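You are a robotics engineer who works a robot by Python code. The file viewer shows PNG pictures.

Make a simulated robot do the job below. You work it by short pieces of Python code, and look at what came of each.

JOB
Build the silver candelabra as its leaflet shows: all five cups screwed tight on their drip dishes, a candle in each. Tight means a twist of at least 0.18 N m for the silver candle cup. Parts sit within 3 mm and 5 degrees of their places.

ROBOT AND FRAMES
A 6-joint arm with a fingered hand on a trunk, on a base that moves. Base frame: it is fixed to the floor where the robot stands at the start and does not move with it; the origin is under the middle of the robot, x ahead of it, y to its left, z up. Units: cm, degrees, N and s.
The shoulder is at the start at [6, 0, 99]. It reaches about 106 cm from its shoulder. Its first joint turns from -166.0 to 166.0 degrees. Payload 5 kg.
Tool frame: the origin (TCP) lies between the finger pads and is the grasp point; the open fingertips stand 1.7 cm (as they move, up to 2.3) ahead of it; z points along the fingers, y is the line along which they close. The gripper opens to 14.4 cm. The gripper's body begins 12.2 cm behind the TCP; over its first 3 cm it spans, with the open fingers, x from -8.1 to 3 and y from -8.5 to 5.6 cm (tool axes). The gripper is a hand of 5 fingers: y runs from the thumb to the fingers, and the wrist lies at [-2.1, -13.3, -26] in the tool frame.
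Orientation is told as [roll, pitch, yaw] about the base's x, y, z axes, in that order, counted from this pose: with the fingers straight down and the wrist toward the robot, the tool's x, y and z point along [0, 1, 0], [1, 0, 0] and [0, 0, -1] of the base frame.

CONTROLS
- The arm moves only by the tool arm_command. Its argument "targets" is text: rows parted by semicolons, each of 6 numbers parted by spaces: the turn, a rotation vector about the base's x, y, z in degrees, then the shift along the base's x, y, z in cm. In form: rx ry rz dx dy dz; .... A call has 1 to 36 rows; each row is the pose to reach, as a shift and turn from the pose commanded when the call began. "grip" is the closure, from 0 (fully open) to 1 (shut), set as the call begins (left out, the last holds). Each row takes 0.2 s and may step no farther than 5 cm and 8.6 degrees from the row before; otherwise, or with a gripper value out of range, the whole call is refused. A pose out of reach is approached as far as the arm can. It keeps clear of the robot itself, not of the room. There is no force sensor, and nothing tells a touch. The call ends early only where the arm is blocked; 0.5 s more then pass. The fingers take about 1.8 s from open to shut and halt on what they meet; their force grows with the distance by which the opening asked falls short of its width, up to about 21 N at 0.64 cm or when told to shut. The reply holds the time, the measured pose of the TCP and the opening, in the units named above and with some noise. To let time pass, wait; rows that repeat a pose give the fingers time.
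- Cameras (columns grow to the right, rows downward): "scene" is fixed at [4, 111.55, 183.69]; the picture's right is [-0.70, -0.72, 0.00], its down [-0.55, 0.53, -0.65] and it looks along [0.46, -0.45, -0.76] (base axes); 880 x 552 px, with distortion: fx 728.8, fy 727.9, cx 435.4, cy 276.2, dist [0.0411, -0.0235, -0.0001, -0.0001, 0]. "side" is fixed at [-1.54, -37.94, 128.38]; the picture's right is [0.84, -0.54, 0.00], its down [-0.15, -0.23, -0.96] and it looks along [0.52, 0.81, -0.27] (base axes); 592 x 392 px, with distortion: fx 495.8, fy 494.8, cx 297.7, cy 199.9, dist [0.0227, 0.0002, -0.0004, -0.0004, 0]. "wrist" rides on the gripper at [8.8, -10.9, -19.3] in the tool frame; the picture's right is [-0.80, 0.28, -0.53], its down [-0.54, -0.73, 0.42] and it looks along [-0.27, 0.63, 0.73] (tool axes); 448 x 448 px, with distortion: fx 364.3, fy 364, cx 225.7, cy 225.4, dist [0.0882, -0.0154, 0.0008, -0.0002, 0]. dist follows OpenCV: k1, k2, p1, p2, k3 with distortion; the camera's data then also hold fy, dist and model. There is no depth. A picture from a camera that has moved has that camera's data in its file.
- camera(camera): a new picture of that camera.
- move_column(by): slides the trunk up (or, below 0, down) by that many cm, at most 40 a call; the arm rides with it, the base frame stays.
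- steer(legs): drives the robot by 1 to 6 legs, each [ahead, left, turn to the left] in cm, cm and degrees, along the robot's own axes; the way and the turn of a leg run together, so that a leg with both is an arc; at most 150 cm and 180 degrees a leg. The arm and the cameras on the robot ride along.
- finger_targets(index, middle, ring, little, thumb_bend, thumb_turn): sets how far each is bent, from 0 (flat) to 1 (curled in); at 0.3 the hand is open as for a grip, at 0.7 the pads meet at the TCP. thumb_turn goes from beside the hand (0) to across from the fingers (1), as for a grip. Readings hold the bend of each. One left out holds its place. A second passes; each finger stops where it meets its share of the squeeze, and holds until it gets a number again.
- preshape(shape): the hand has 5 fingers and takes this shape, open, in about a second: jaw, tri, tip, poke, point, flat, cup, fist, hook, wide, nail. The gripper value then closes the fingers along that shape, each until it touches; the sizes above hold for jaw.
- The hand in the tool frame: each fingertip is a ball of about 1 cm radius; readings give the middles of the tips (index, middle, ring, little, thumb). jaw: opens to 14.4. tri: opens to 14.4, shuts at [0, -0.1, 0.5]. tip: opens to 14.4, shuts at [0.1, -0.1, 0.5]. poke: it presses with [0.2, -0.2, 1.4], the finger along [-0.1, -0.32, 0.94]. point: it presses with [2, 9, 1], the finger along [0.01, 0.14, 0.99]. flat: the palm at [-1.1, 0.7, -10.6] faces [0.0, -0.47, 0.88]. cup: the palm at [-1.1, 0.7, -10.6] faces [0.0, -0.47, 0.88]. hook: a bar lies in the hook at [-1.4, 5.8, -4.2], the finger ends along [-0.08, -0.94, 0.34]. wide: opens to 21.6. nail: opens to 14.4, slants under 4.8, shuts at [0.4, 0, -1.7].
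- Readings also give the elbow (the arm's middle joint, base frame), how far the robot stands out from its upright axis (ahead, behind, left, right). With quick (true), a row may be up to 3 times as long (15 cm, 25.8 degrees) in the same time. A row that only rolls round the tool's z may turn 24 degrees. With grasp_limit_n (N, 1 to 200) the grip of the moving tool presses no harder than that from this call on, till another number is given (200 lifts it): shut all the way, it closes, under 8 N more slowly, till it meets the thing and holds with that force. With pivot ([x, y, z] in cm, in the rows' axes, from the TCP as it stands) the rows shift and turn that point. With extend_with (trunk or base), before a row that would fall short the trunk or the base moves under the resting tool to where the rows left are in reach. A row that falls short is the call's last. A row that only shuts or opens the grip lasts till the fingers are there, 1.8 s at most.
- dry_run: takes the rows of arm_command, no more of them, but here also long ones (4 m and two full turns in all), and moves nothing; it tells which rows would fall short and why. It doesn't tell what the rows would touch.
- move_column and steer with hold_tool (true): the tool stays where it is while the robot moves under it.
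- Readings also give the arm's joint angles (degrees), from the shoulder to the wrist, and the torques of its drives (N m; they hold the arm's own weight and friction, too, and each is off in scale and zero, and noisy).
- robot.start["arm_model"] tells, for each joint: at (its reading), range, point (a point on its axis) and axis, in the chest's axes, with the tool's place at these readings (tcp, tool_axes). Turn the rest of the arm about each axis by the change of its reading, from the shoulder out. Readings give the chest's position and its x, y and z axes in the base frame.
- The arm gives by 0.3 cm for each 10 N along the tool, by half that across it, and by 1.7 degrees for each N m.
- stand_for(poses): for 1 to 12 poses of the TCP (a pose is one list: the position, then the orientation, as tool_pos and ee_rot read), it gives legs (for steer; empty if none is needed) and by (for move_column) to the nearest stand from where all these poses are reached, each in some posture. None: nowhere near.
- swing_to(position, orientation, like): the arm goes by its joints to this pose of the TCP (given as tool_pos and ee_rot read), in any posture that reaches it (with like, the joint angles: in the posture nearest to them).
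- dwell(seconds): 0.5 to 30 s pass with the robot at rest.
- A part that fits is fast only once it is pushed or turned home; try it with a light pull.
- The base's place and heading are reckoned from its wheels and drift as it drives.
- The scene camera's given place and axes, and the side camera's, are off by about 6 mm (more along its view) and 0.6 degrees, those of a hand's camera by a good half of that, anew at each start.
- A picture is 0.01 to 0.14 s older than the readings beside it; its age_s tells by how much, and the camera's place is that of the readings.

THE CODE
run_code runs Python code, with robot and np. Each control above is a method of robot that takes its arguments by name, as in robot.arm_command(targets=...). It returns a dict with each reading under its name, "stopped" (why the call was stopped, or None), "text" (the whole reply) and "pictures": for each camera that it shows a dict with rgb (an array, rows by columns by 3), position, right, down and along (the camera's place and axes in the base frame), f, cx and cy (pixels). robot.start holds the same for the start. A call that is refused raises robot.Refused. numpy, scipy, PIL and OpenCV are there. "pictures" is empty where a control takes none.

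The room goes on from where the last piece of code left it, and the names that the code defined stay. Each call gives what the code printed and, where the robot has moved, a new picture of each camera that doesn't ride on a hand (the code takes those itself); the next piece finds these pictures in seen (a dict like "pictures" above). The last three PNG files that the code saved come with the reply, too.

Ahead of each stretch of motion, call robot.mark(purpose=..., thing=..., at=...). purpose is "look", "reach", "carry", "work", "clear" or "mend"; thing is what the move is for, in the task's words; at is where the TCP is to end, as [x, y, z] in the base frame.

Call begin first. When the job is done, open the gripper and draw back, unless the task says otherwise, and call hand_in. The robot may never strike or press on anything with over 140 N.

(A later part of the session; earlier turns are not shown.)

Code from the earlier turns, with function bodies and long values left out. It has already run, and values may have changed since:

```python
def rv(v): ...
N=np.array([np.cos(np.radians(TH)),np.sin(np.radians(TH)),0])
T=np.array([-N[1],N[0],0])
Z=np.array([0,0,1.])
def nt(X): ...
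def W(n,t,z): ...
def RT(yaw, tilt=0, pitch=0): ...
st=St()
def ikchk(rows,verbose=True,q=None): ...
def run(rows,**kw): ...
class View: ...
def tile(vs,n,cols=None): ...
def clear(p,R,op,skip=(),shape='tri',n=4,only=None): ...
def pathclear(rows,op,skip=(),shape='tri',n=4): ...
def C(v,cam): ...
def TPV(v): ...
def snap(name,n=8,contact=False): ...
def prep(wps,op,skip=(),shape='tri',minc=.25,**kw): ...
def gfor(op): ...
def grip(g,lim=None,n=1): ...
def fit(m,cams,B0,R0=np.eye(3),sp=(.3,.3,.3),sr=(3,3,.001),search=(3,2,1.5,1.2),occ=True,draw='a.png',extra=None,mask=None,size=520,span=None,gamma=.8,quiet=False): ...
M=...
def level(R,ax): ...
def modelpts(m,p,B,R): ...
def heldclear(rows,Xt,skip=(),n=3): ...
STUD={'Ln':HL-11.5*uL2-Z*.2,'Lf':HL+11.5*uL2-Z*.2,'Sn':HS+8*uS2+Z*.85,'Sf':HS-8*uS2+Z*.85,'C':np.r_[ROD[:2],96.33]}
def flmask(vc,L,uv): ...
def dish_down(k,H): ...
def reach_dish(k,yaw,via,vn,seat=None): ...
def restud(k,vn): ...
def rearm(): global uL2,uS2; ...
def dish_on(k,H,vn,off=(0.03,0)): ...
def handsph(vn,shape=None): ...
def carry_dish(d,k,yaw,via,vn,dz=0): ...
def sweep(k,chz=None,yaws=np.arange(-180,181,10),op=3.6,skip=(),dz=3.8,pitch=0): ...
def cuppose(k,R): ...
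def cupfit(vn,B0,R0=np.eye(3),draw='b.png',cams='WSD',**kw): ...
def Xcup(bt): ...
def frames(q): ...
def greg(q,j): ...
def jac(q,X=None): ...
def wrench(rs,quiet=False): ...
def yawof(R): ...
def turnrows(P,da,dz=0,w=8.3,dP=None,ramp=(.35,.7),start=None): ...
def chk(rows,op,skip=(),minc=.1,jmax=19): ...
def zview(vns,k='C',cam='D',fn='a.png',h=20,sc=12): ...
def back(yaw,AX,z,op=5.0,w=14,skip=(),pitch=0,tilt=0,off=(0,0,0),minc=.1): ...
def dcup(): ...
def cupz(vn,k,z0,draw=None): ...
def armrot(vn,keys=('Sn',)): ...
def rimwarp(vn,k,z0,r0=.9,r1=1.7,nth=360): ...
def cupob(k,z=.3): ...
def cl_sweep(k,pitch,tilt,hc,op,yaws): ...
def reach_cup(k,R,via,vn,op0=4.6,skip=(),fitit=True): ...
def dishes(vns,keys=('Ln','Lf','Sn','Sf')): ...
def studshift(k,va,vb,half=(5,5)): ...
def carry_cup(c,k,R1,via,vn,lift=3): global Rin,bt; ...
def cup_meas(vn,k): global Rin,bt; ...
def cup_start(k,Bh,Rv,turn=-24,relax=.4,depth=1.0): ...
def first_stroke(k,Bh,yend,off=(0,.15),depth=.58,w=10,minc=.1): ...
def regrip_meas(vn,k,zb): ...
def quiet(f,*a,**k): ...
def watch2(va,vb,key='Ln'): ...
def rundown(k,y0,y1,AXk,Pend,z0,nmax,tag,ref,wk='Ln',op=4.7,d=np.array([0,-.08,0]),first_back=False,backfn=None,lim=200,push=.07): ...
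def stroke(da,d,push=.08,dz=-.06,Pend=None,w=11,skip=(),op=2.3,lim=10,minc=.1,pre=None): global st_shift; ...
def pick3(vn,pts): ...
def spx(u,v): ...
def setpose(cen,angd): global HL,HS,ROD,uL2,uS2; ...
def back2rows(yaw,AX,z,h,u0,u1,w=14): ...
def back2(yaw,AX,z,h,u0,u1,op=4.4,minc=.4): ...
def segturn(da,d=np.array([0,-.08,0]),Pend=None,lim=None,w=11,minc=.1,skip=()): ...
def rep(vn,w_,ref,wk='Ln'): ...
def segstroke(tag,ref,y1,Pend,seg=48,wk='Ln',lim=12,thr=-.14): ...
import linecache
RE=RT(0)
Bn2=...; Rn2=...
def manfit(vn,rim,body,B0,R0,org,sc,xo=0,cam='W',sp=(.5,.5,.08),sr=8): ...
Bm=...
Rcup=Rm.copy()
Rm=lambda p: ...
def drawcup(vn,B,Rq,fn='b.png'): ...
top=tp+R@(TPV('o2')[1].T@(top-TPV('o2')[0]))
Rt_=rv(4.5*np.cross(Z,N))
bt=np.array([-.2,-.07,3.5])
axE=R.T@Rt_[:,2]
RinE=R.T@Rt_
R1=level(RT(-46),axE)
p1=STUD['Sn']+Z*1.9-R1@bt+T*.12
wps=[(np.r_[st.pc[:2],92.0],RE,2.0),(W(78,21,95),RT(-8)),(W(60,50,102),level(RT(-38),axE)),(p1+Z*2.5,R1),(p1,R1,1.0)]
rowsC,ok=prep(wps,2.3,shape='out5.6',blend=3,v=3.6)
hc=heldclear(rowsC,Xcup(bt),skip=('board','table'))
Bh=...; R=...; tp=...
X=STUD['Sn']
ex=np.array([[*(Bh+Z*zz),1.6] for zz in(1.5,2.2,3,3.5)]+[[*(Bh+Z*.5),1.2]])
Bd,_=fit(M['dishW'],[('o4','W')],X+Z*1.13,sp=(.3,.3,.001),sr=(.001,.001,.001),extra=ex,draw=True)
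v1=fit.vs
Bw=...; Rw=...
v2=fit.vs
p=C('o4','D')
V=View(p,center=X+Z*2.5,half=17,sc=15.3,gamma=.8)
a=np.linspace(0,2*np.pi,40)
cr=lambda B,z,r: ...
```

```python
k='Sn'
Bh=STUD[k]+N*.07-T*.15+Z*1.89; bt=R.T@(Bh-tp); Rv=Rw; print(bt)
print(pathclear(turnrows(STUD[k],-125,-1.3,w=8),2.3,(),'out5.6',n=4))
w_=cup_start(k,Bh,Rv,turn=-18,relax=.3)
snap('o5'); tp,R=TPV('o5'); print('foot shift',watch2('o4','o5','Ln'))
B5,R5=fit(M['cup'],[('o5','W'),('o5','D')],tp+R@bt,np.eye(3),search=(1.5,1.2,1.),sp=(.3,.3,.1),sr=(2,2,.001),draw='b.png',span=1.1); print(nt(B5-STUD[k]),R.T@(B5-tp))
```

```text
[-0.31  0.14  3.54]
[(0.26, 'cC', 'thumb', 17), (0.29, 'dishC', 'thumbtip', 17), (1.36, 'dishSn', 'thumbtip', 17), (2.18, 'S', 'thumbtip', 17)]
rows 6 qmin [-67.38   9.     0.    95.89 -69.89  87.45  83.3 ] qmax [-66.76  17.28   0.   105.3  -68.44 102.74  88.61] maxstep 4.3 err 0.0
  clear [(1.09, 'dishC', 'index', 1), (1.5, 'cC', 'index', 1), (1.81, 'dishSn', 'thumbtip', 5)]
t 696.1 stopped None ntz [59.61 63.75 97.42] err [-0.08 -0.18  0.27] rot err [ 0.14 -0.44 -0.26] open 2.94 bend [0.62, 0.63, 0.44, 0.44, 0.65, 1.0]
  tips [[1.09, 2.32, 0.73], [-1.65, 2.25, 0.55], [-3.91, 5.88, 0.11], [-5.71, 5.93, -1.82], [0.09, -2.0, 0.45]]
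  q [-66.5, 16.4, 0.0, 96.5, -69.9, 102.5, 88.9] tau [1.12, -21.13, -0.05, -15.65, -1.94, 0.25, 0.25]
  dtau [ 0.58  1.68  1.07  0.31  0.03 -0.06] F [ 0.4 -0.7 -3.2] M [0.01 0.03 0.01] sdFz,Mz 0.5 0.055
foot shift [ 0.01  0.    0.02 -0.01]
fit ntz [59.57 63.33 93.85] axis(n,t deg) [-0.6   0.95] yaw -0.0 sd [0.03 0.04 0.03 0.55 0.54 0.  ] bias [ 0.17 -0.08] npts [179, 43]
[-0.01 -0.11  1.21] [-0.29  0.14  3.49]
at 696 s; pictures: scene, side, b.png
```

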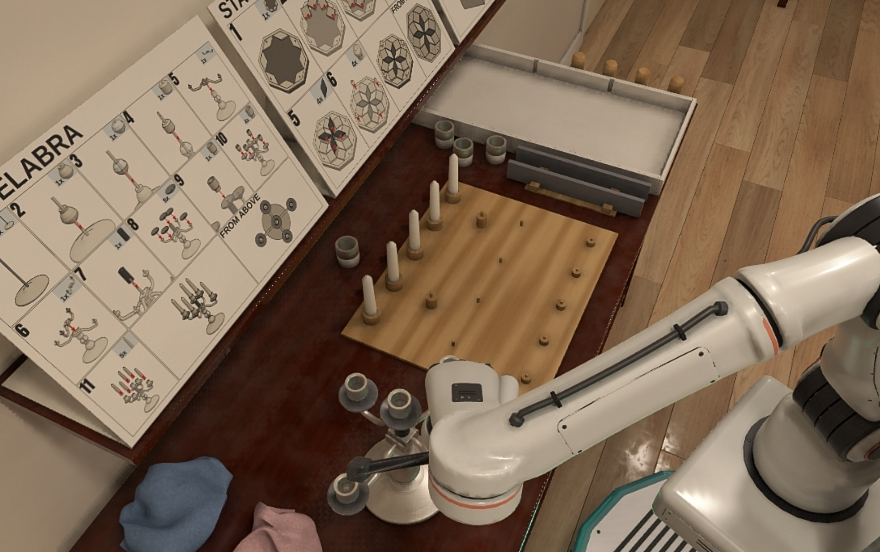

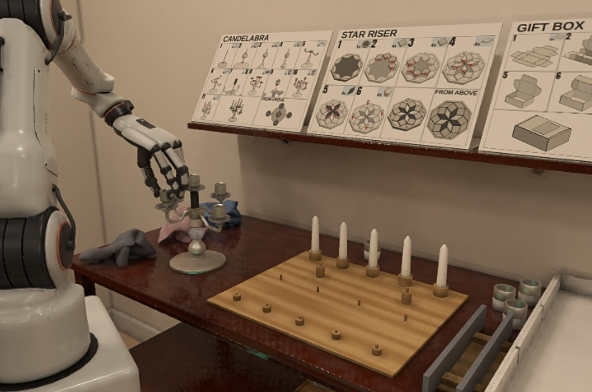

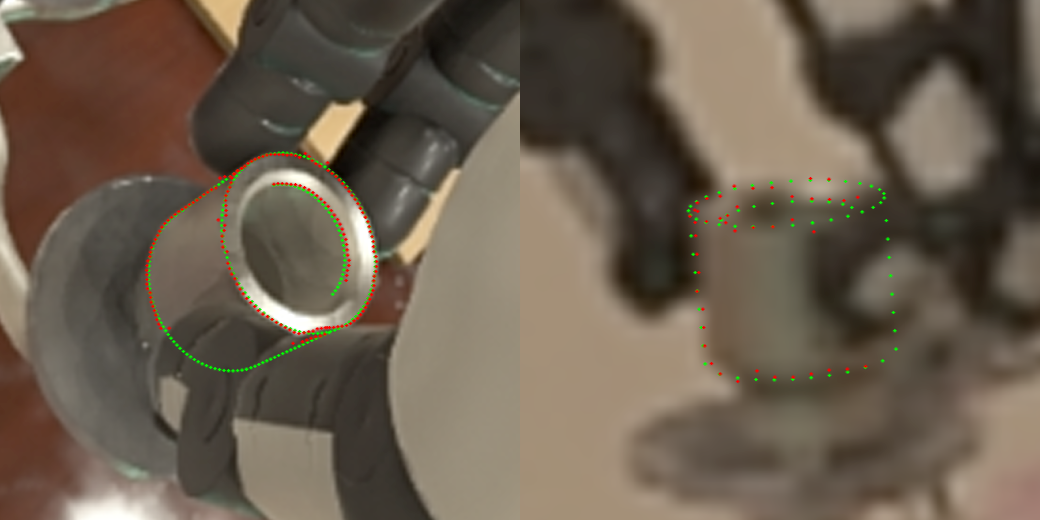

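```python
X=STUD['Sn']; ex=np.array([[*(B5+Z*zz),1.6] for zz in(1.5,2.2,3,3.5)]+[[*(B5+Z*.5),1.2]])
Bd,_=fit(M['dishW'],[('o5','W')],X+Z*1.13,sp=(.3,.3,.001),sr=(.001,.001,.001),extra=ex,draw=True); v1=fit.vs
print('dish W rel',nt(Bd-X))
Bw,Rw=fit(M['cup'],[('o5','W')],np.r_[B5[:2],X[2]+1.27],R5,search=(1.5,1.2,1.),sp=(.3,.3,.01),sr=(2,2,.001),draw=True,span=1.1); v2=fit.vs
print('cup W rel dish',nt(Bw-Bd),R.T@(Bw-tp))
print(M['dishW'], [m for m in M])
vs=[]
for vn in ('o1','o3'):
    for cam in 'SD':
        for mk in [m for m in M if m.startswith('dish')]:
            pass
p=C('o5','D'); V=View(p,center=X+Z*2.0,half=17,sc=15.3,gamma=.8)
V.dots(cr(X,1.13,2.81),(0,255,0),1); V.dots(cr(B5,0,.95),(255,0,0),1); V.dots(cr(B5,1.3,1.5),(255,0,0),1)
vs=[]
for vn,cam,h,sc in(('o3','S',28,9.3),('o3','D',17,15.3),('o1','S',28,9.3)):
    V2=View(C(vn,cam),center=X+Z*1.0,half=h,sc=sc,gamma=.8); V2.dots(cr(X,1.13,2.81),(0,255,0),1); V2.dots(cr(X,1.28,.3),(255,0,0),1); vs.append(V2)
tile(v1+v2+[V]+vs,'a.png',3)
```

```text
fit ntz [59.56 63.67 93.77] axis(n,t deg) [ 0. -0.] yaw 0.0 sd [0.02 0.03 0.   0.   0.   0.  ] bias [-0.32] npts [67]
dish W rel [-0.02  0.23  1.13]
fit ntz [59.57 63.38 93.91] axis(n,t deg) [-0.57  1.05] yaw -0.0 sd [0.03 0.03 0.01 0.53 0.53 0.  ] bias [0.09] npts [181]
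cup W rel dish [ 0.02 -0.3   0.14] [-0.26  0.11  3.43]
{'circles': [(0, 2.81, 'far'), (-0.36, 2.81, 'near')]} ['vase', 'rod', 'ball', 'foot', 'collar', 'candle', 'cup', 'L', 'S', 'sleeve', 'fl', 'dish', 'rodtop', 'cup2', 'rim', 'dishW']
at 696 s; pictures: a.png
```

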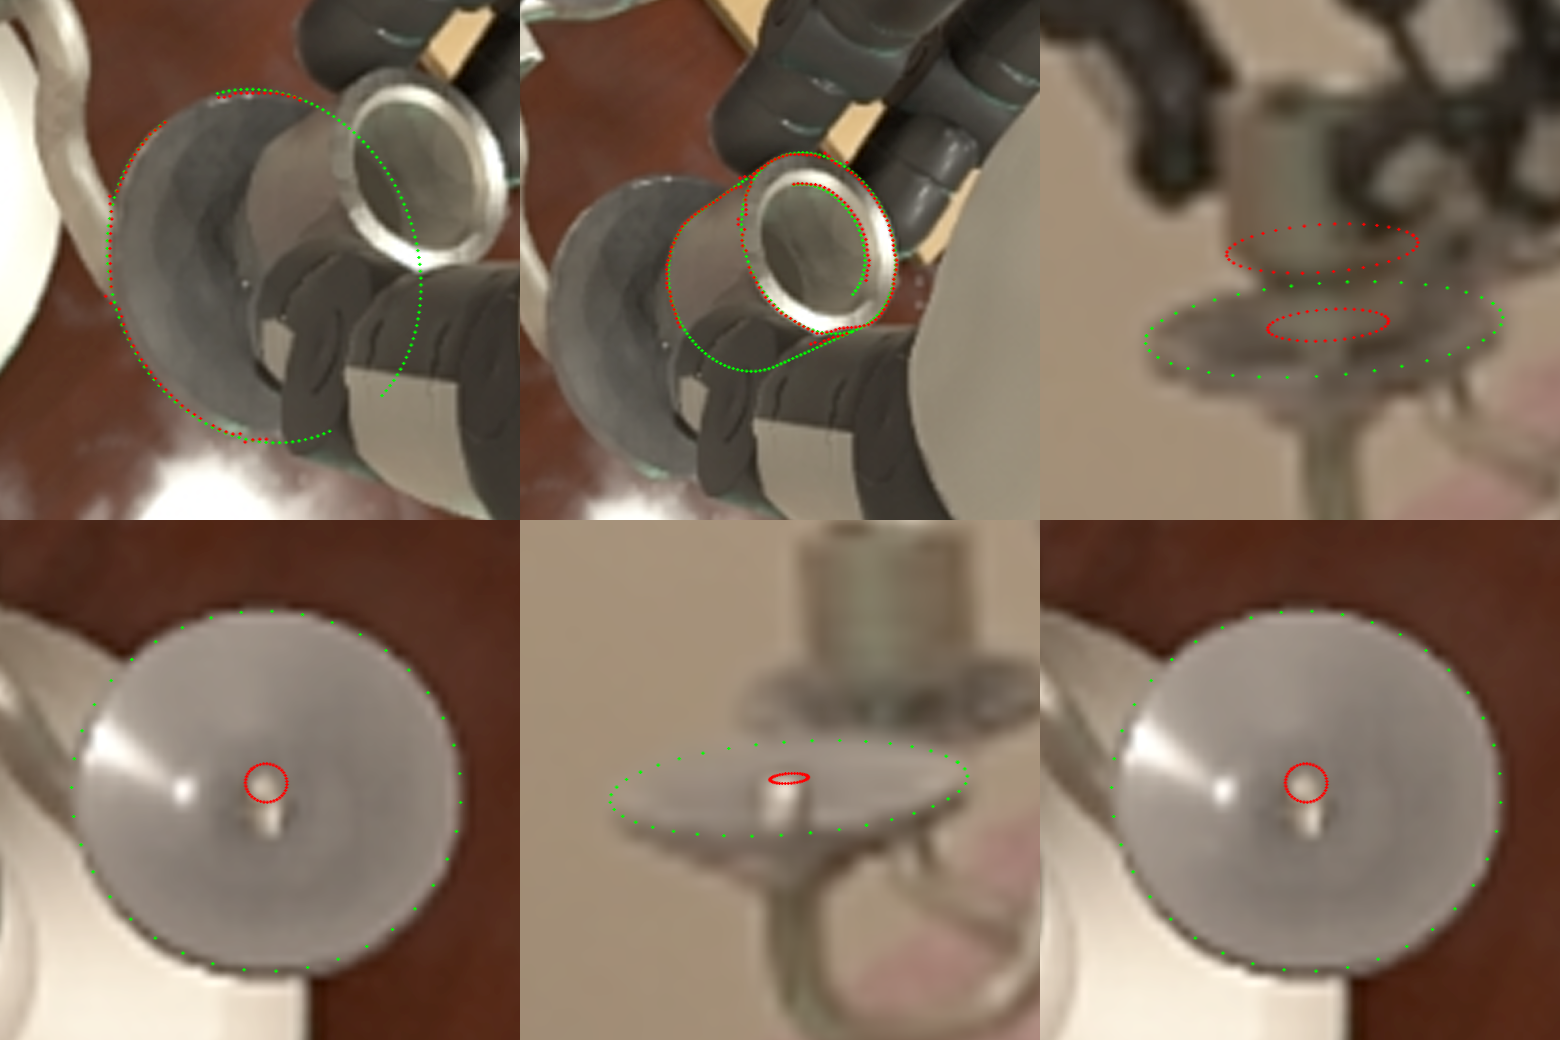

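```python
robot.mark(purpose='work',thing='silver candle cup',at=[float(x) for x in st.pc+T*.22])
p0,R0=st.pc.copy(),st.Rc.copy(); s0=(p0+T*.24+Z*.35,R0)
rows=[(p0+Z*.35+T*.05,R0),s0]+turnrows(s0[0]+R0@bt,-10,-.42,w=4,start=s0,ramp=(.8,))
chk(rows,2.2); run(rows); wrench([st.r])
snap('o6'); tp,R=TPV('o6'); print('foot shift',watch2('o4','o6','Ln'))
B5,R5=fit(M['cup'],[('o6','W'),('o6','D')],tp+R@bt,np.eye(3),search=(1.5,1.2,1.),sp=(.3,.3,.1),sr=(2,2,.001),draw='b.png',span=1.1); print(nt(B5-STUD[k]),R.T@(B5-tp))
```

```text
rows 5 qmin [-66.92  16.4    0.    90.03 -70.83 102.5   88.08] qmax [-66.03  21.57   0.    96.5  -69.9  111.55  90.33] maxstep 3.1 err 0.01
  clear [(1.59, 'dishC', 'index', 1), (1.74, 'dishSn', 'thumbtip', 4), (2.31, 'S', 'middletip', 4)]
t 697.5 stopped None ntz [59.81 64.07 97.11] err [ 0.04 -0.08  0.03] rot err [-0.18 -0.33  0.13] open 2.95 bend [0.62, 0.63, 0.44, 0.44, 0.65, 1.0]
  tips [[1.09, 2.32, 0.73], [-1.65, 2.25, 0.55], [-3.91, 5.88, 0.11], [-5.71, 5.93, -1.82], [0.15, -2.15, 0.45]]
  q [-66.0, 21.0, 0.0, 90.5, -71.0, 111.3, 90.5] tau [0.5, -24.25, -0.03, -16.64, -2.26, 0.36, 0.27]
  dtau [-0.04  0.2  -0.09 -0.15  0.07 -0.04] F [-0.2 -0.5  0.5] M [-0.03 -0.01  0.04] sdFz,Mz 0.5 0.055
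foot shift [ 0.    0.01  0.01 -0.02]
fit ntz [59.61 63.66 93.63] axis(n,t deg) [-0.42  0.89] yaw -0.0 sd [0.03 0.04 0.04 0.58 0.54 0.  ] bias [ 0.23 -0.05] npts [185, 33]
[0.03 0.22 0.99] [-0.29  0.13  3.55]
at 698 s; pictures: scene, side, b.png
```

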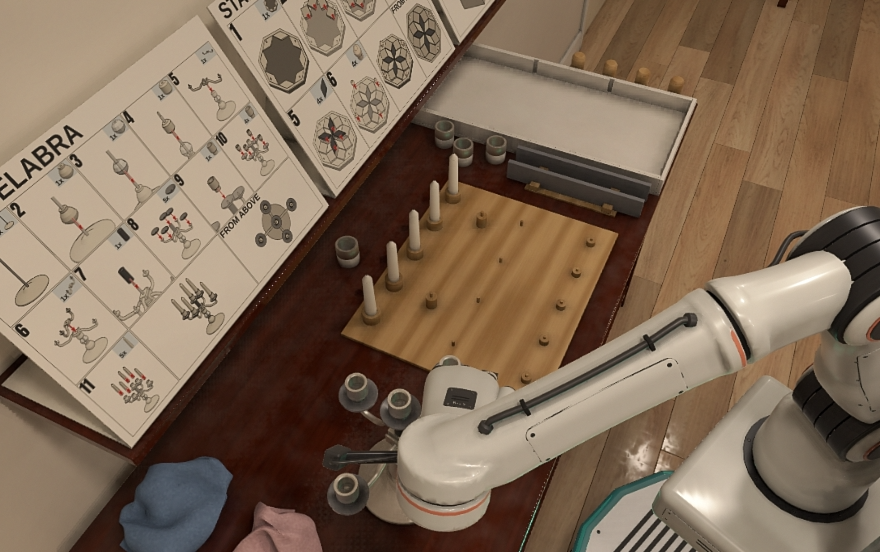

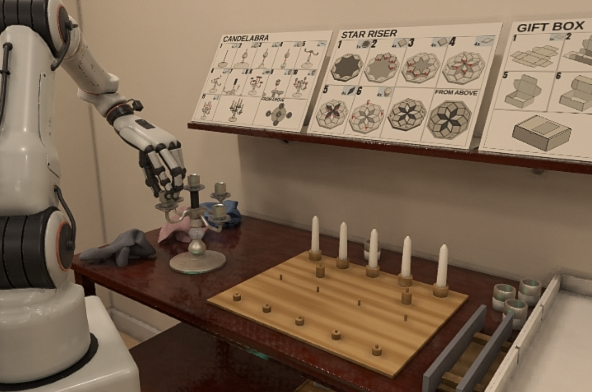

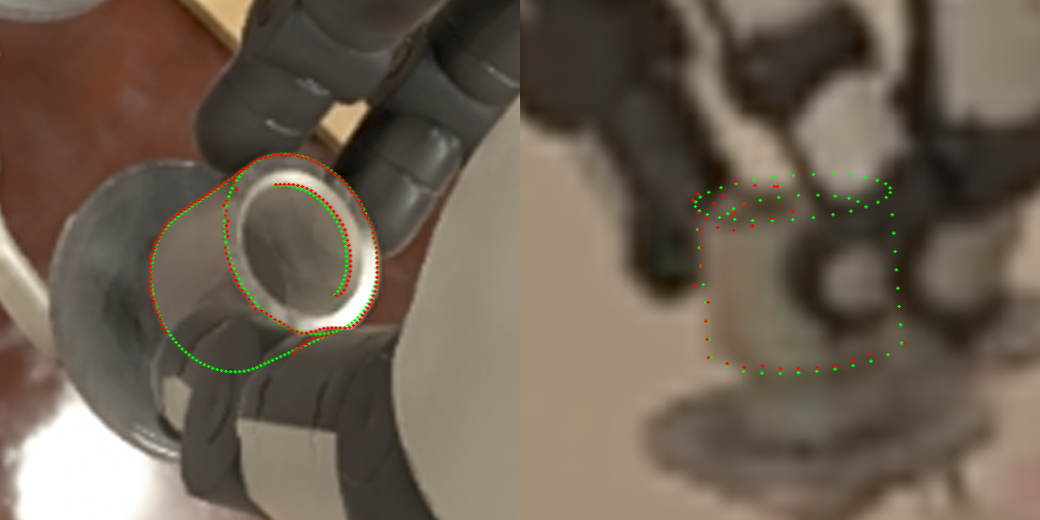

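```python
P=st.pc+st.Rc@bt; print('pivot',nt(P-STUD[k]), yawof(st.Rc))
for ye in (-155,-160,-165,-170):
    rr=turnrows(P,ye-yawof(st.Rc),-.45,w=8.3)[-1]; print(ye,clear(*rr,2.3,n=1,shape='out5.6'),clear(*rr,4.2,n=1,shape='out5.6'),clear(np.r_[P[:2],rr[0][2]],RT(ye),4.2,n=1))
da=-162-yawof(st.Rc); rows=turnrows(P,da,0,w=8.3,ramp=(.4,.7)); n=len(rows); drop=.99-.56
rows=[(p-Z*(drop*min(1,(i+1)/3)+abs(da)/3600*(i+1)/n),R_) for i,(p,R_) in enumerate(rows)]
chk(rows,2.3,jmax=26); robot.mark(purpose='work',thing='silver candle cup',at=[float(x) for x in rows[-1][0]])
run(rows); wrench([st.r])
snap('o7'); tp,R=TPV('o7'); print('foot shift',watch2('o4','o7','Ln'))
B5,R5=fit(M['cup'],[('o7','W')],tp+R@bt,np.eye(3),search=(1.5,1.2,1.),sp=(.3,.3,.1),sr=(2,2,.001),draw='b.png',span=1.5); print(nt(B5-STUD[k]),R.T@(B5-tp))
```

```text
pivot [0.01 0.26 0.92] -74.01404555636809
-155 [(1.1, 'dishC', 'thumbtip')] [(0.84, 'dishC', 'thumbtip')] [(1.36, 'dishC', 'thumbtip')]
-160 [(0.81, 'dishC', 'thumbtip')] [(0.48, 'dishC', 'thumbtip')] [(1.04, 'dishC', 'thumbtip')]
-165 [(0.55, 'dishC', 'thumbtip')] [(0.16, 'dishC', 'thumbtip')] [(0.75, 'dishC', 'thumbtip')]
-170 [(0.34, 'dishC', 'thumbtip')] [(-0.11, 'dishC', 'thumbtip')] [(0.5, 'dishC', 'thumbtip')]
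rows 13 qmin [-66.    21.     0.    59.1  -82.11 111.3   90.5 ] qmax [-48.98  42.04   0.    90.5  -69.73 172.17 114.86] maxstep 7.2 err 0.01
  clear [(0.69, 'dishC', 'thumbtip', 12), (1.1, 'cC', 'thumb', 12), (1.29, 'dishSn', 'thumbtip', 8)]
Traceback (most recent call last):
  File "code195", line 7, in <module>
    chk(rows,2.3,jmax=26); robot.mark(purpose='work',thing='silver candle cup',at=[float(x) for x in rows[-1][0]])
    ~~~^^^^^^^^^^^^^^^^^^
  File "code117", line 17, in chk
    if not ok: raise RuntimeError('guard')
               ^^^^^^^^^^^^^^^^^^^^^^^^^^^
RuntimeError: guard
at 698 s; pictures: none, as the robot has not moved
```

```python
for ye in (-150,-145,-140,-135,-130,-125):
    da=ye-yawof(st.Rc); rows=turnrows(P,da,0,w=8.3,ramp=(.4,.7)); n=len(rows); drop=.99-.56
    rows=[(p-Z*(drop*min(1,(i+1)/3)+abs(da)/3600*(i+1)/n),R_) for i,(p,R_) in enumerate(rows)]
    Q=ikchk(rows,False)
    if Q[:,5].max()<159.5: break
print(ye)
chk(rows,2.3,jmax=26); robot.mark(purpose='work',thing='silver candle cup',at=[float(x) for x in rows[-1][0]])
run(rows); wrench([st.r])
snap('o7'); tp,R=TPV('o7'); print('foot shift',watch2('o4','o7','Ln'))
B5,R5=fit(M['cup'],[('o7','W')],tp+R@bt,np.eye(3),search=(1.5,1.2,1.),sp=(.3,.3,.1),sr=(2,2,.001),draw='b.png',span=1.5); print(nt(B5-STUD[k]),R.T@(B5-tp))
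```

```text
-130
rows 9 qmin [-66.    21.     0.    63.54 -79.8  111.3   90.5 ] qmax [-56.21  39.33   0.    90.5  -71.   158.97  95.57] maxstep 6.7 err 0.0
  clear [(1.3, 'dishSn', 'thumbtip', 4), (1.98, 'S', 'middletip', 2), (2.12, 'dishC', 'index', 0)]
t 699.7 stopped None ntz [60.04 63.73 96.89] err [-0.02 -0.07  0.25] rot err [ 0.05  0.   -0.  ] open 2.99 bend [0.62, 0.63, 0.44, 0.46, 0.65, 1.0]
  tips [[1.08, 2.16, 0.66], [-1.6, 2.1, 0.63], [-3.91, 5.88, 0.11], [-5.93, 5.3, -1.58], [-0.12, -2.07, 0.33]]
  q [-56.0, 38.9, 0.0, 63.7, -80.4, 159.6, 94.6] tau [1.27, -28.53, -0.01, -14.99, -1.01, 0.29, 0.34]
  dtau [ 0.7   2.31  1.56 -0.48 -0.19  0.03] F [-1.2 -3.2 -3.2] M [-0.07 -0.02  0.09] sdFz,Mz 0.7 0.055
foot shift [-0.02 -0.02  0.04 -0.02]
fit ntz [59.61 63.64 93.26] axis(n,t deg) [0.25 0.49] yaw -0.0 sd [0.07 0.05 0.1  0.58 0.46 0.  ] bias [0.32] npts [182]
[0.03 0.2  0.62] [-0.31  0.13  3.56]
at 700 s; pictures: scene, side, b.png
```

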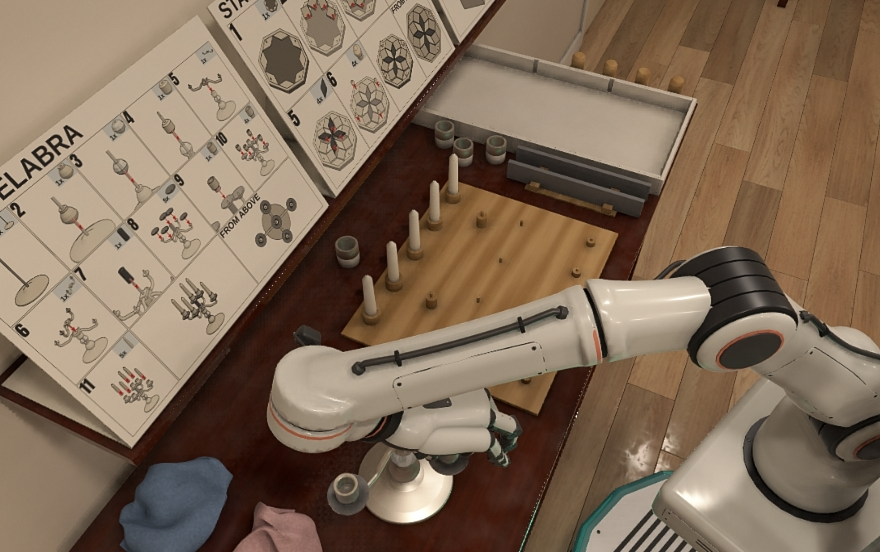

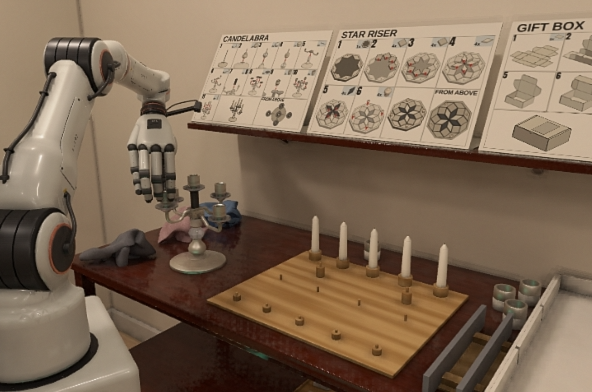

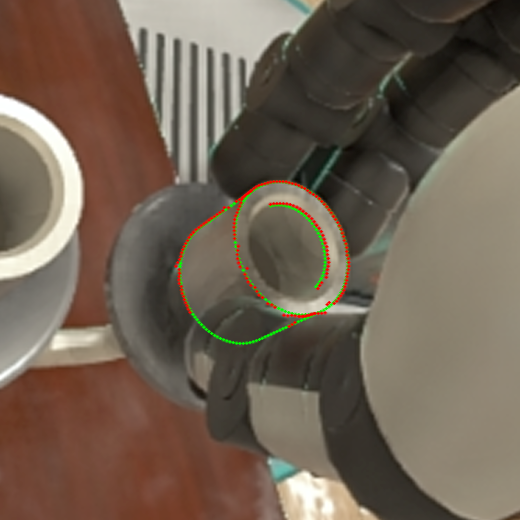

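```python
AXk=STUD[k]+.02*N+.26*T; Pend=STUD[k]+.03*N+.29*T; zk=STUD[k][2]+.70+3.5
robot.mark(purpose='reach',thing='silver candle cup',at=[float(x) for x in np.r_[AXk[:2],zk]])
grip(gfor(4.3),12)
print([(y,clear(np.r_[AXk[:2],zk],RT(y),4.2,n=1)[0]) for y in (-46,-48,-50,-52,-170,-175,-180)])
print([(y,clear(np.r_[AXk[:2],zk-.4],RT(y),4.2,n=1)[0]) for y in (-46,-48,-50,-52,-170,-175,-180)])
```

```text
t 701.2 stopped None ntz [60.12 63.71 96.76] err [ 0.06 -0.09  0.12] rot err [0.03 0.29 0.28] open 4.11 bend [0.58, 0.58, 0.93, 0.94, 0.59, 1.0]
  tips [[1.32, 3.16, 0.62], [-1.3, 3.12, 0.45], [-3.56, -1.17, -7.39], [-5.21, -1.31, -8.27], [-0.01, -3.28, 0.45]]
  q [-56.0, 38.8, 0.0, 64.0, -80.0, 159.0, 95.0] tau [0.34, -30.15, -0.09, -15.23, -0.62, 0.41, 0.35]
[(-46, (0.09, 'dishC', 'index')), (-48, (0.22, 'dishC', 'index')), (-50, (0.36, 'dishC', 'index')), (-52, (0.5, 'dishC', 'index')), (-170, (0.6, 'dishC', 'thumbtip')), (-175, (0.4, 'dishC', 'thumbtip')), (-180, (0.25, 'dishC', 'thumbtip'))]
[(-46, (0.03, 'dishC', 'index')), (-48, (0.17, 'dishC', 'index')), (-50, (0.31, 'dishC', 'index')), (-52, (0.46, 'dishC', 'index')), (-170, (0.4, 'dishC', 'thumbtip')), (-175, (0.19, 'dishC', 'thumbtip')), (-180, (0.03, 'dishC', 'thumbtip'))]
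at 701 s; pictures: scene, side
```

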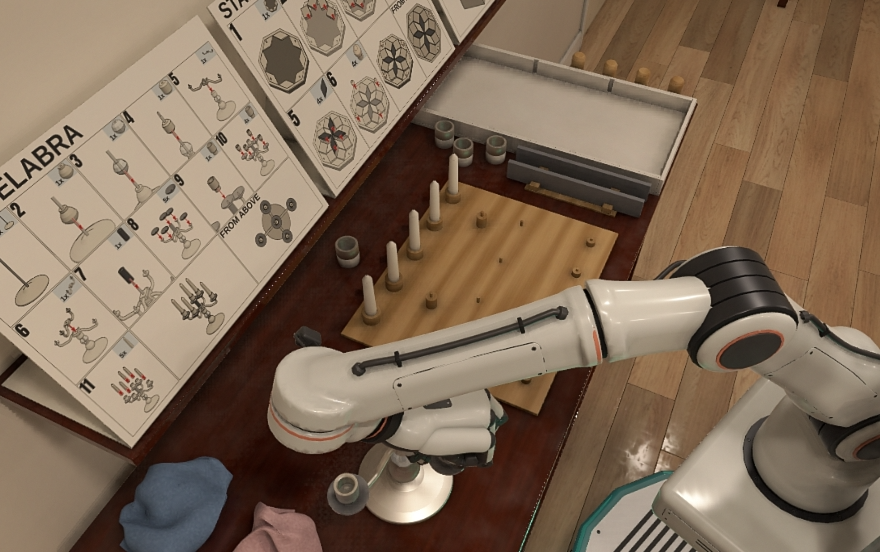

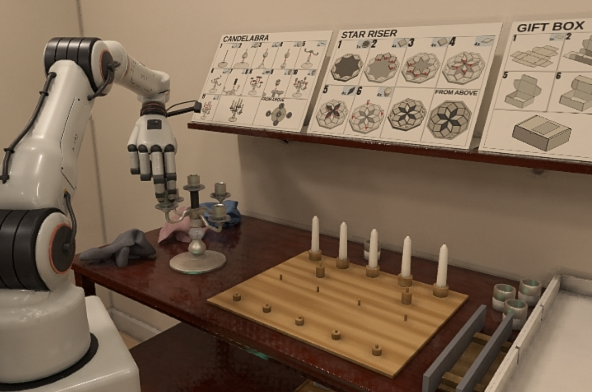

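```python
back(-52,AXk,zk,op=4.3)
B,d_=regrip_meas('p0',k,zk-3.5); cupz('p0',k,zk-3.5,draw='a.png'); print(watch2('o4','p0','Ln'))
```

```text
rows 10 qmin [-65.19  11.5    0.    64.   -80.    89.69  84.09] qmax [-55.87  38.8    0.   102.61 -64.63 159.   106.33] maxstep 12.0 err 0.0
  clear [(0.48, 'dishC', 'index', 9), (1.51, 'cC', 'index', 9), (1.54, 'dishSn', 'indextip', 0)]
t 703.7 stopped None ntz [59.53 63.58 96.88] err [-0.07 -0.12  0.04] rot err [-0.03  0.36  0.2 ] open 4.12 bend [0.58, 0.58, 0.95, 0.96, 0.59, 1.0]
  tips [[1.32, 3.16, 0.62], [-1.3, 3.12, 0.45], [-3.57, -1.03, -7.98], [-5.17, -1.21, -8.78], [-0.01, -3.28, 0.45]]
  q [-64.8, 11.0, 0.0, 102.8, -64.3, 89.4, 83.5] tau [1.07, -21.25, -0.14, -17.45, -2.19, 0.15, 0.27]
p0 cup [0.08 0.56 0.84] in tool [ 0.34 -0.23  3.39]
p0 cup bottom z 93.259 above flange 0.619 side 0.018 dish [59.62 63.55 93.77]
[-0.   -0.01  0.04 -0.02]
at 704 s; pictures: scene, side, b.png, a.png
```

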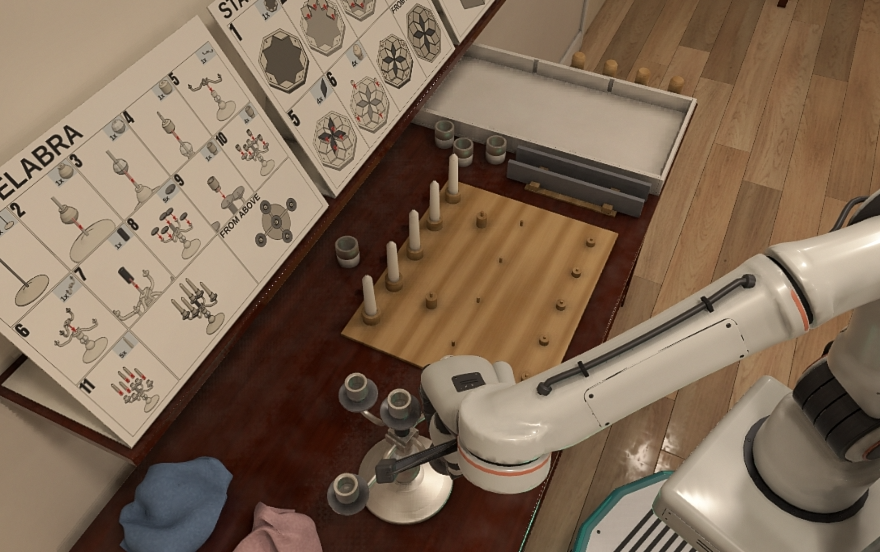

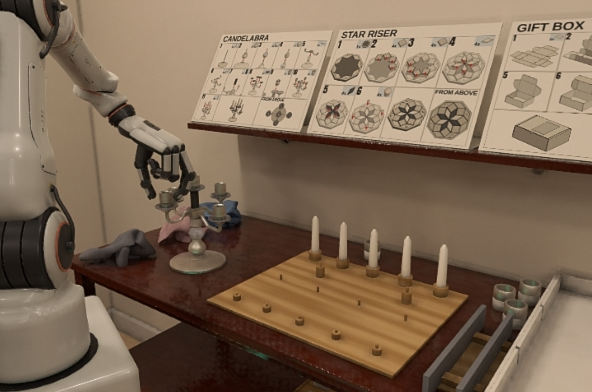

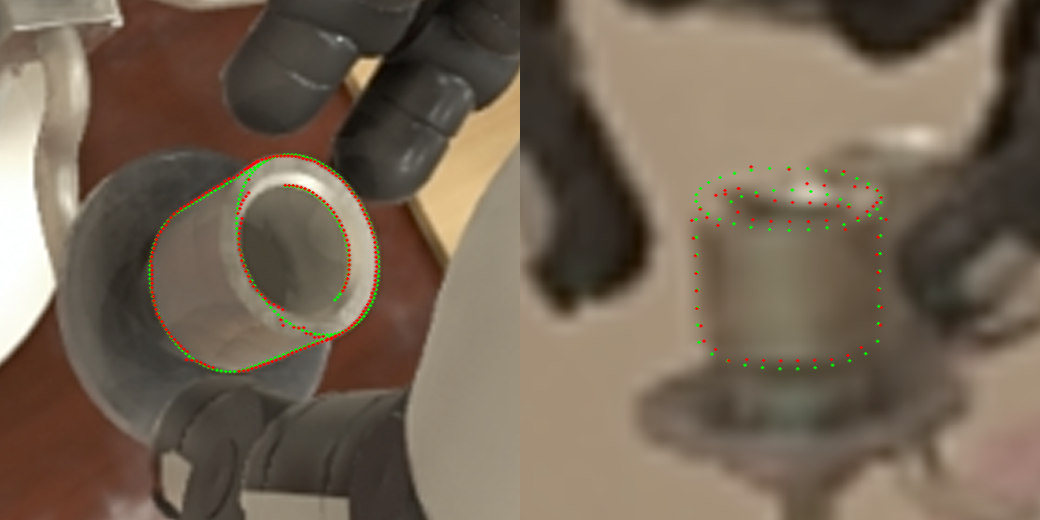

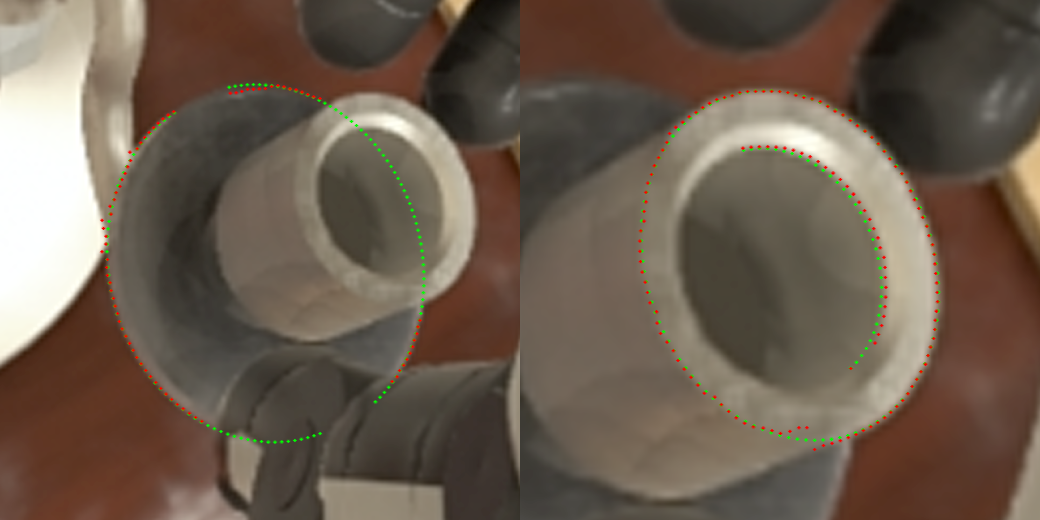

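```python
zk=rundown(k,-52,-173,AXk,Pend,zk,4,'q','p0',wk='Ln',op=4.3,lim=12,push=.08)
print(zk, dcup())
```

```text
q0a t 707.9 F [-5.7 -3.9 -3.8] M [-0.07 -0.04  0.02] rot err -0.1 open 1.89 shift foot,arm [-0.01 -0.01  0.   -0.03] None
q1b cup bottom z 93.24 above flange 0.6 side 0.016 dish [59.6  63.54 93.77]
q1a t 715.0 F [-2.9 -2.9 -1.4] M [ 0.    0.01 -0.03] rot err -0.2 open 2.14 shift foot,arm [-0.01 -0.01  0.01 -0.03] None
q2b cup bottom z 93.197 above flange 0.557 side 0.023 dish [59.56 63.58 93.77]
q2a t 722.0 F [-3.2 -3.3 -3.5] M [-0.01  0.01  0.01] rot err -0.2 open 2.16 shift foot,arm [-0.01 -0.    0.03 -0.03] None
q3b cup bottom z 93.166 above flange 0.526 side 0.017 dish [59.64 63.58 93.77]
q3a t 728.9 F [-6.1 -2.7 -3.5] M [-0.03 -0.   -0.01] rot err 0.2 open 2.3 shift foot,arm [-0.01 -0.    0.04 -0.03] None
96.70555555555555 [-0.07 -0.03  0.  ]
at 729 s; pictures: scene, side
```

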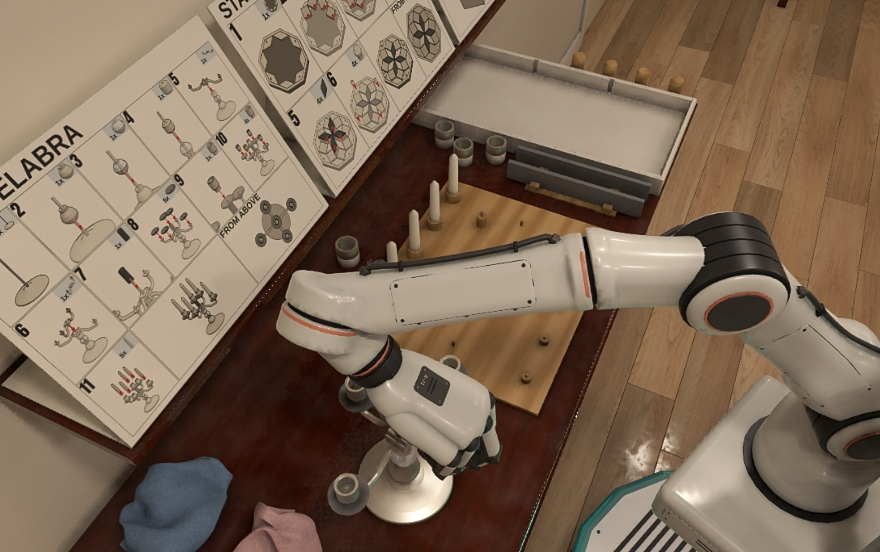

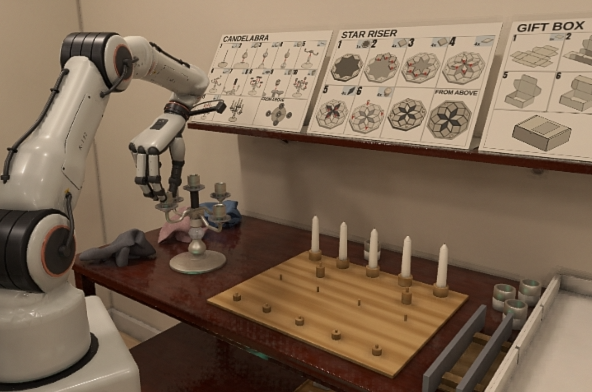

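```python
def dz_side(vn,kk,z0,off=np.zeros(3)):
    B,_=fit(M['cup'],[(vn,'D')],STUD[kk]+off+Z*z0,sp=(.08,.08,.3),sr=(.001,.001,.001),draw=True,quiet=True,span=1.1,search=(1.5,1.2,1.,1.)); return round(B[2]-STUD[kk][2],2),fit.vs[0]
vs=[]
for vn,kk,z0 in (('p0','Sn',.65),('q3b','Sn',.55),('o3','C',.3),('o3','Sf',.3),('o3','Ln',.3),('q3b','Ln',.3)):
    z_,V=dz_side(vn,kk,z0); print(vn,kk,z_); vs.append(V)
tile(vs,'a.png',3)
Pend=STUD[k]+.12*N+.35*T
zk=rundown(k,-52,-173,AXk,Pend,zk,3,'r','p0',wk='Ln',op=4.3,lim=12,push=.06,first_back=True)
```

```text
p0 Sn 0.77
q3b Sn 0.69
o3 C 0.28
o3 Sf 0.25
o3 Ln 0.3
q3b Ln 0.34
r0b cup bottom z 93.133 above flange 0.493 side 0.012 dish [59.61 63.63 93.77]
r0a t 735.7 F [-0.7 -1.3 -3.7] M [-0.01 -0.    0.14] rot err 0.1 open 1.97 shift foot,arm [-0.01 -0.01  0.03 -0.04] None
r1b cup bottom z 93.095 above flange 0.455 side 0.012 dish [59.55 63.54 93.77]
r1a t 743.4 F [ 0.4 -0.2 -1.1] M [-0.    0.    0.09] rot err 0.0 open 1.91 shift foot,arm [-0.01 -0.    0.04 -0.04] None
r2b cup bottom z 93.054 above flange 0.414 side 0.013 dish [59.61 63.59 93.77]
r2a t 750.8 F [-0.2 -2.1 -3.2] M [0.02 0.02 0.14] rot err -0.2 open 2.21 shift foot,arm [-0.01 -0.    0.04 -0.04] None
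at 751 s; pictures: scene, side, a.png
```

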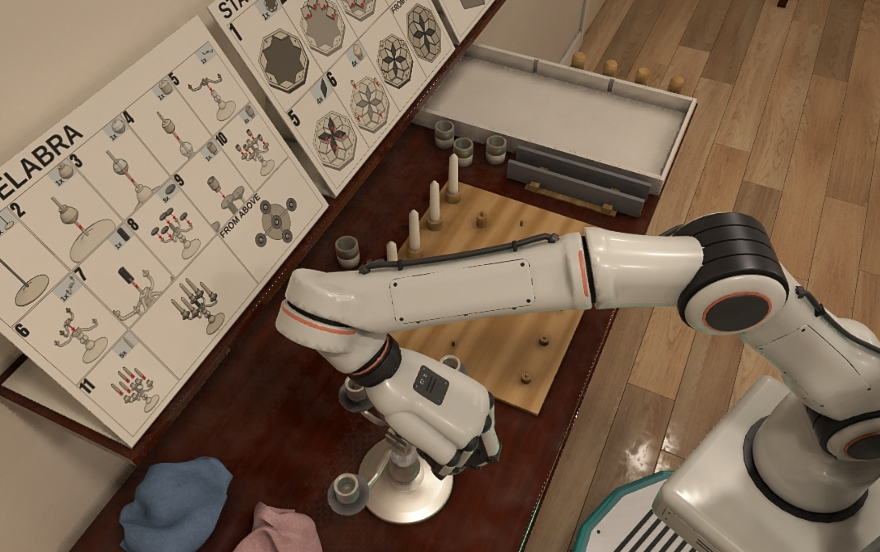

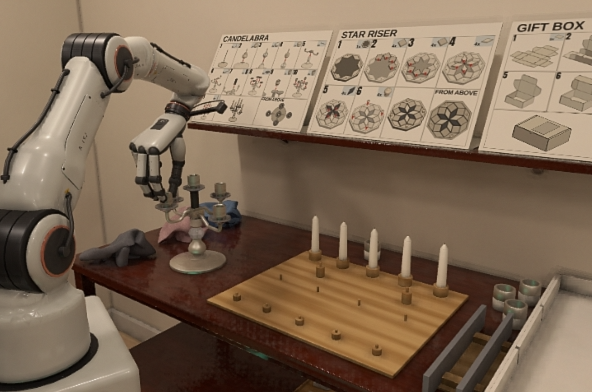

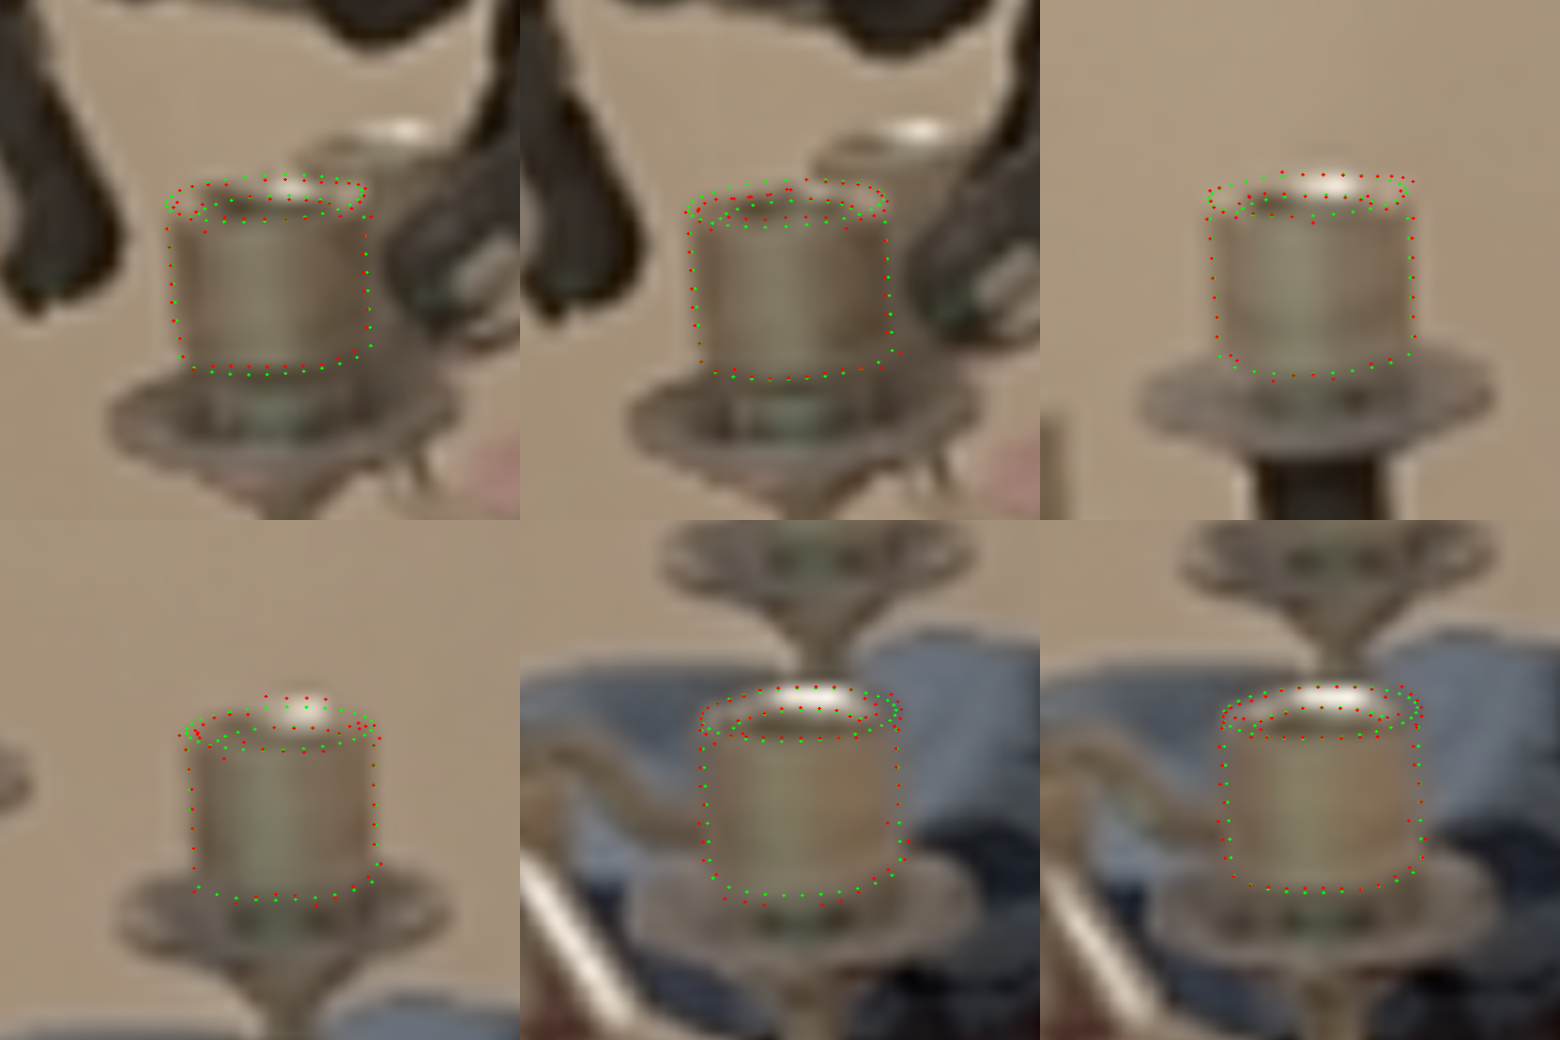

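```python
for j in range(3):
    zk=rundown(k,-52,-173,AXk,Pend,zk,1,'s%d_'%j,'p0',wk='Ln',op=4.3,lim=12,push=.06,first_back=True)
    w_=wrench([st.r])
    if w_[5]<-.06: break
print(dz_side('s%d_0b'%j,'Sn',.45)[0])
```

```text
s0_0b cup bottom z 93.04 above flange 0.4 side 0.011 dish [59.62 63.55 93.77]
s0_0a t 758.0 F [-4.5 -2.7 -1.2] M [0.05 0.03 0.07] rot err -0.2 open 2.44 shift foot,arm [-0.02 -0.01  0.05 -0.03] None
  dtau [ 0.29  0.95  1.98 -0.09  0.55  0.08] F [-4.5 -2.7 -1.2] M [0.05 0.03 0.07] sdFz,Mz 0.6 0.06
s1_0b cup bottom z 93.007 above flange 0.367 side 0.024 dish [59.56 63.5  93.77]
s1_0a t 765.2 F [-2.7 -0.8 -2.7] M [-0.04 -0.01 -0.01] rot err 0.0 open 2.21 shift foot,arm [-0.02 -0.    0.05 -0.03] None
  dtau [-0.53  1.8   1.46 -0.    0.26  0.07] F [-2.7 -0.8 -2.7] M [-0.04 -0.01 -0.01] sdFz,Mz 0.6 0.06
s2_0b cup bottom z 92.98 above flange 0.34 side 0.019 dish [59.59 63.53 93.77]
s2_0a t 772.2 F [-3.3 -0.  -1.5] M [-0.02 -0.    0.14] rot err -0.1 open 2.09 shift foot,arm [-0.02 -0.    0.06 -0.03] None
  dtau [-1.1   1.05  1.24  0.31  0.46 -0.08] F [-3.3 -0.  -1.5] M [-0.02 -0.    0.14] sdFz,Mz 0.6 0.06
0.5
at 772 s; pictures: scene, side
```

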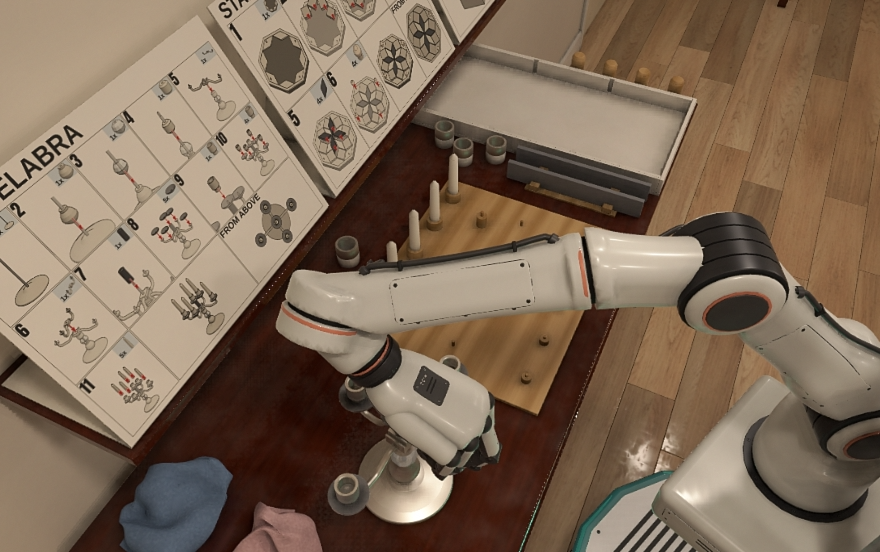

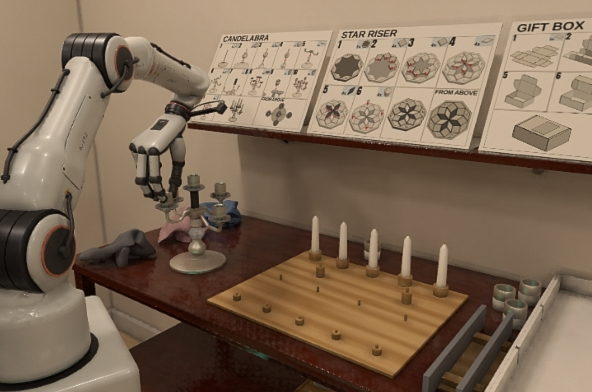

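```python
zk=rundown(k,-52,-173,AXk,Pend,zk,1,'t0_','p0',wk='Ln',op=4.3,lim=12,push=.06,first_back=True)
def segstroke2(tag,ref,y1,P0,Pend,n=3,wk='Ln',lim=12,thr=-.11):
    y0=yawof(st.Rc); da=(y1-y0)/n
    robot.mark(purpose='work',thing='silver candle cup',at=[float(x) for x in st.pc])
    for i in range(n):
        Pe=P0+(Pend-P0)*(i+1)/n
        if i==0: w_=quiet(stroke,da,np.array([0,-.08,0]),push=.06,dz=da/3600,Pend=Pe,lim=lim)
        else: w_=quiet(segturn,da,Pend=Pe)
        ar=rep('%s%d'%(tag,i),w_,ref,wk)
        if w_[5]<thr or np.abs(ar).max()>.3 or st.r['stopped']: return True,da*(i+1)
    return False,da*n
if wrench([st.r])[5]>-.08:
    robot.mark(purpose='reach',thing='silver candle cup',at=[float(x) for x in np.r_[AXk[:2],zk]])
    quiet(back,-52,AXk,zk,op=4.3); snap('t1'); cupz('t1',k,zk-3.5)
    seated,tt=segstroke2('t2_','p0',-173,AXk,Pend); print(seated,tt); zk+=tt/3600
```

```text
t0_0b cup bottom z 92.92 above flange 0.28 side 0.017 dish [59.54 63.62 93.77]
t0_0a t 779.1 F [-1.4 -2.7 -1.6] M [ 0.01 -0.    0.04] rot err -0.2 open 2.24 shift foot,arm [-0.02 -0.    0.05 -0.03] None
  dtau [ 0.86  0.75  1.36 -0.56 -0.18  0.1 ] F [-1.4 -2.7 -1.6] M [ 0.01 -0.    0.04] sdFz,Mz 0.6 0.06
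t1 cup bottom z 92.897 above flange 0.257 side 0.006 dish [59.66 63.55 93.77]
t2_0 t 784.6 yaw -92 F [-0.  -2.8 -0.2] M [0.01 0.03 0.01] rot err 0.1 open 2.39 dcup [-0.08 -0.01] shift [-0.01  0.01  0.04 -0.03] None
t2_1 t 786.1 yaw -133 F [ 0.2 -2.9 -0.6] M [0.   0.   0.01] rot err -0.0 open 2.37 dcup [-0.08  0.01] shift [-0.02  0.    0.07 -0.02] None
t2_2 t 787.6 yaw -173 F [-4.  -0.4 -2.3] M [-0.   -0.02 -0.11] rot err 0.0 open 2.38 dcup [-0.09  0.03] shift [-0.02 -0.01  0.04 -0.04] None
True -121.0
at 788 s; pictures: scene, side
```

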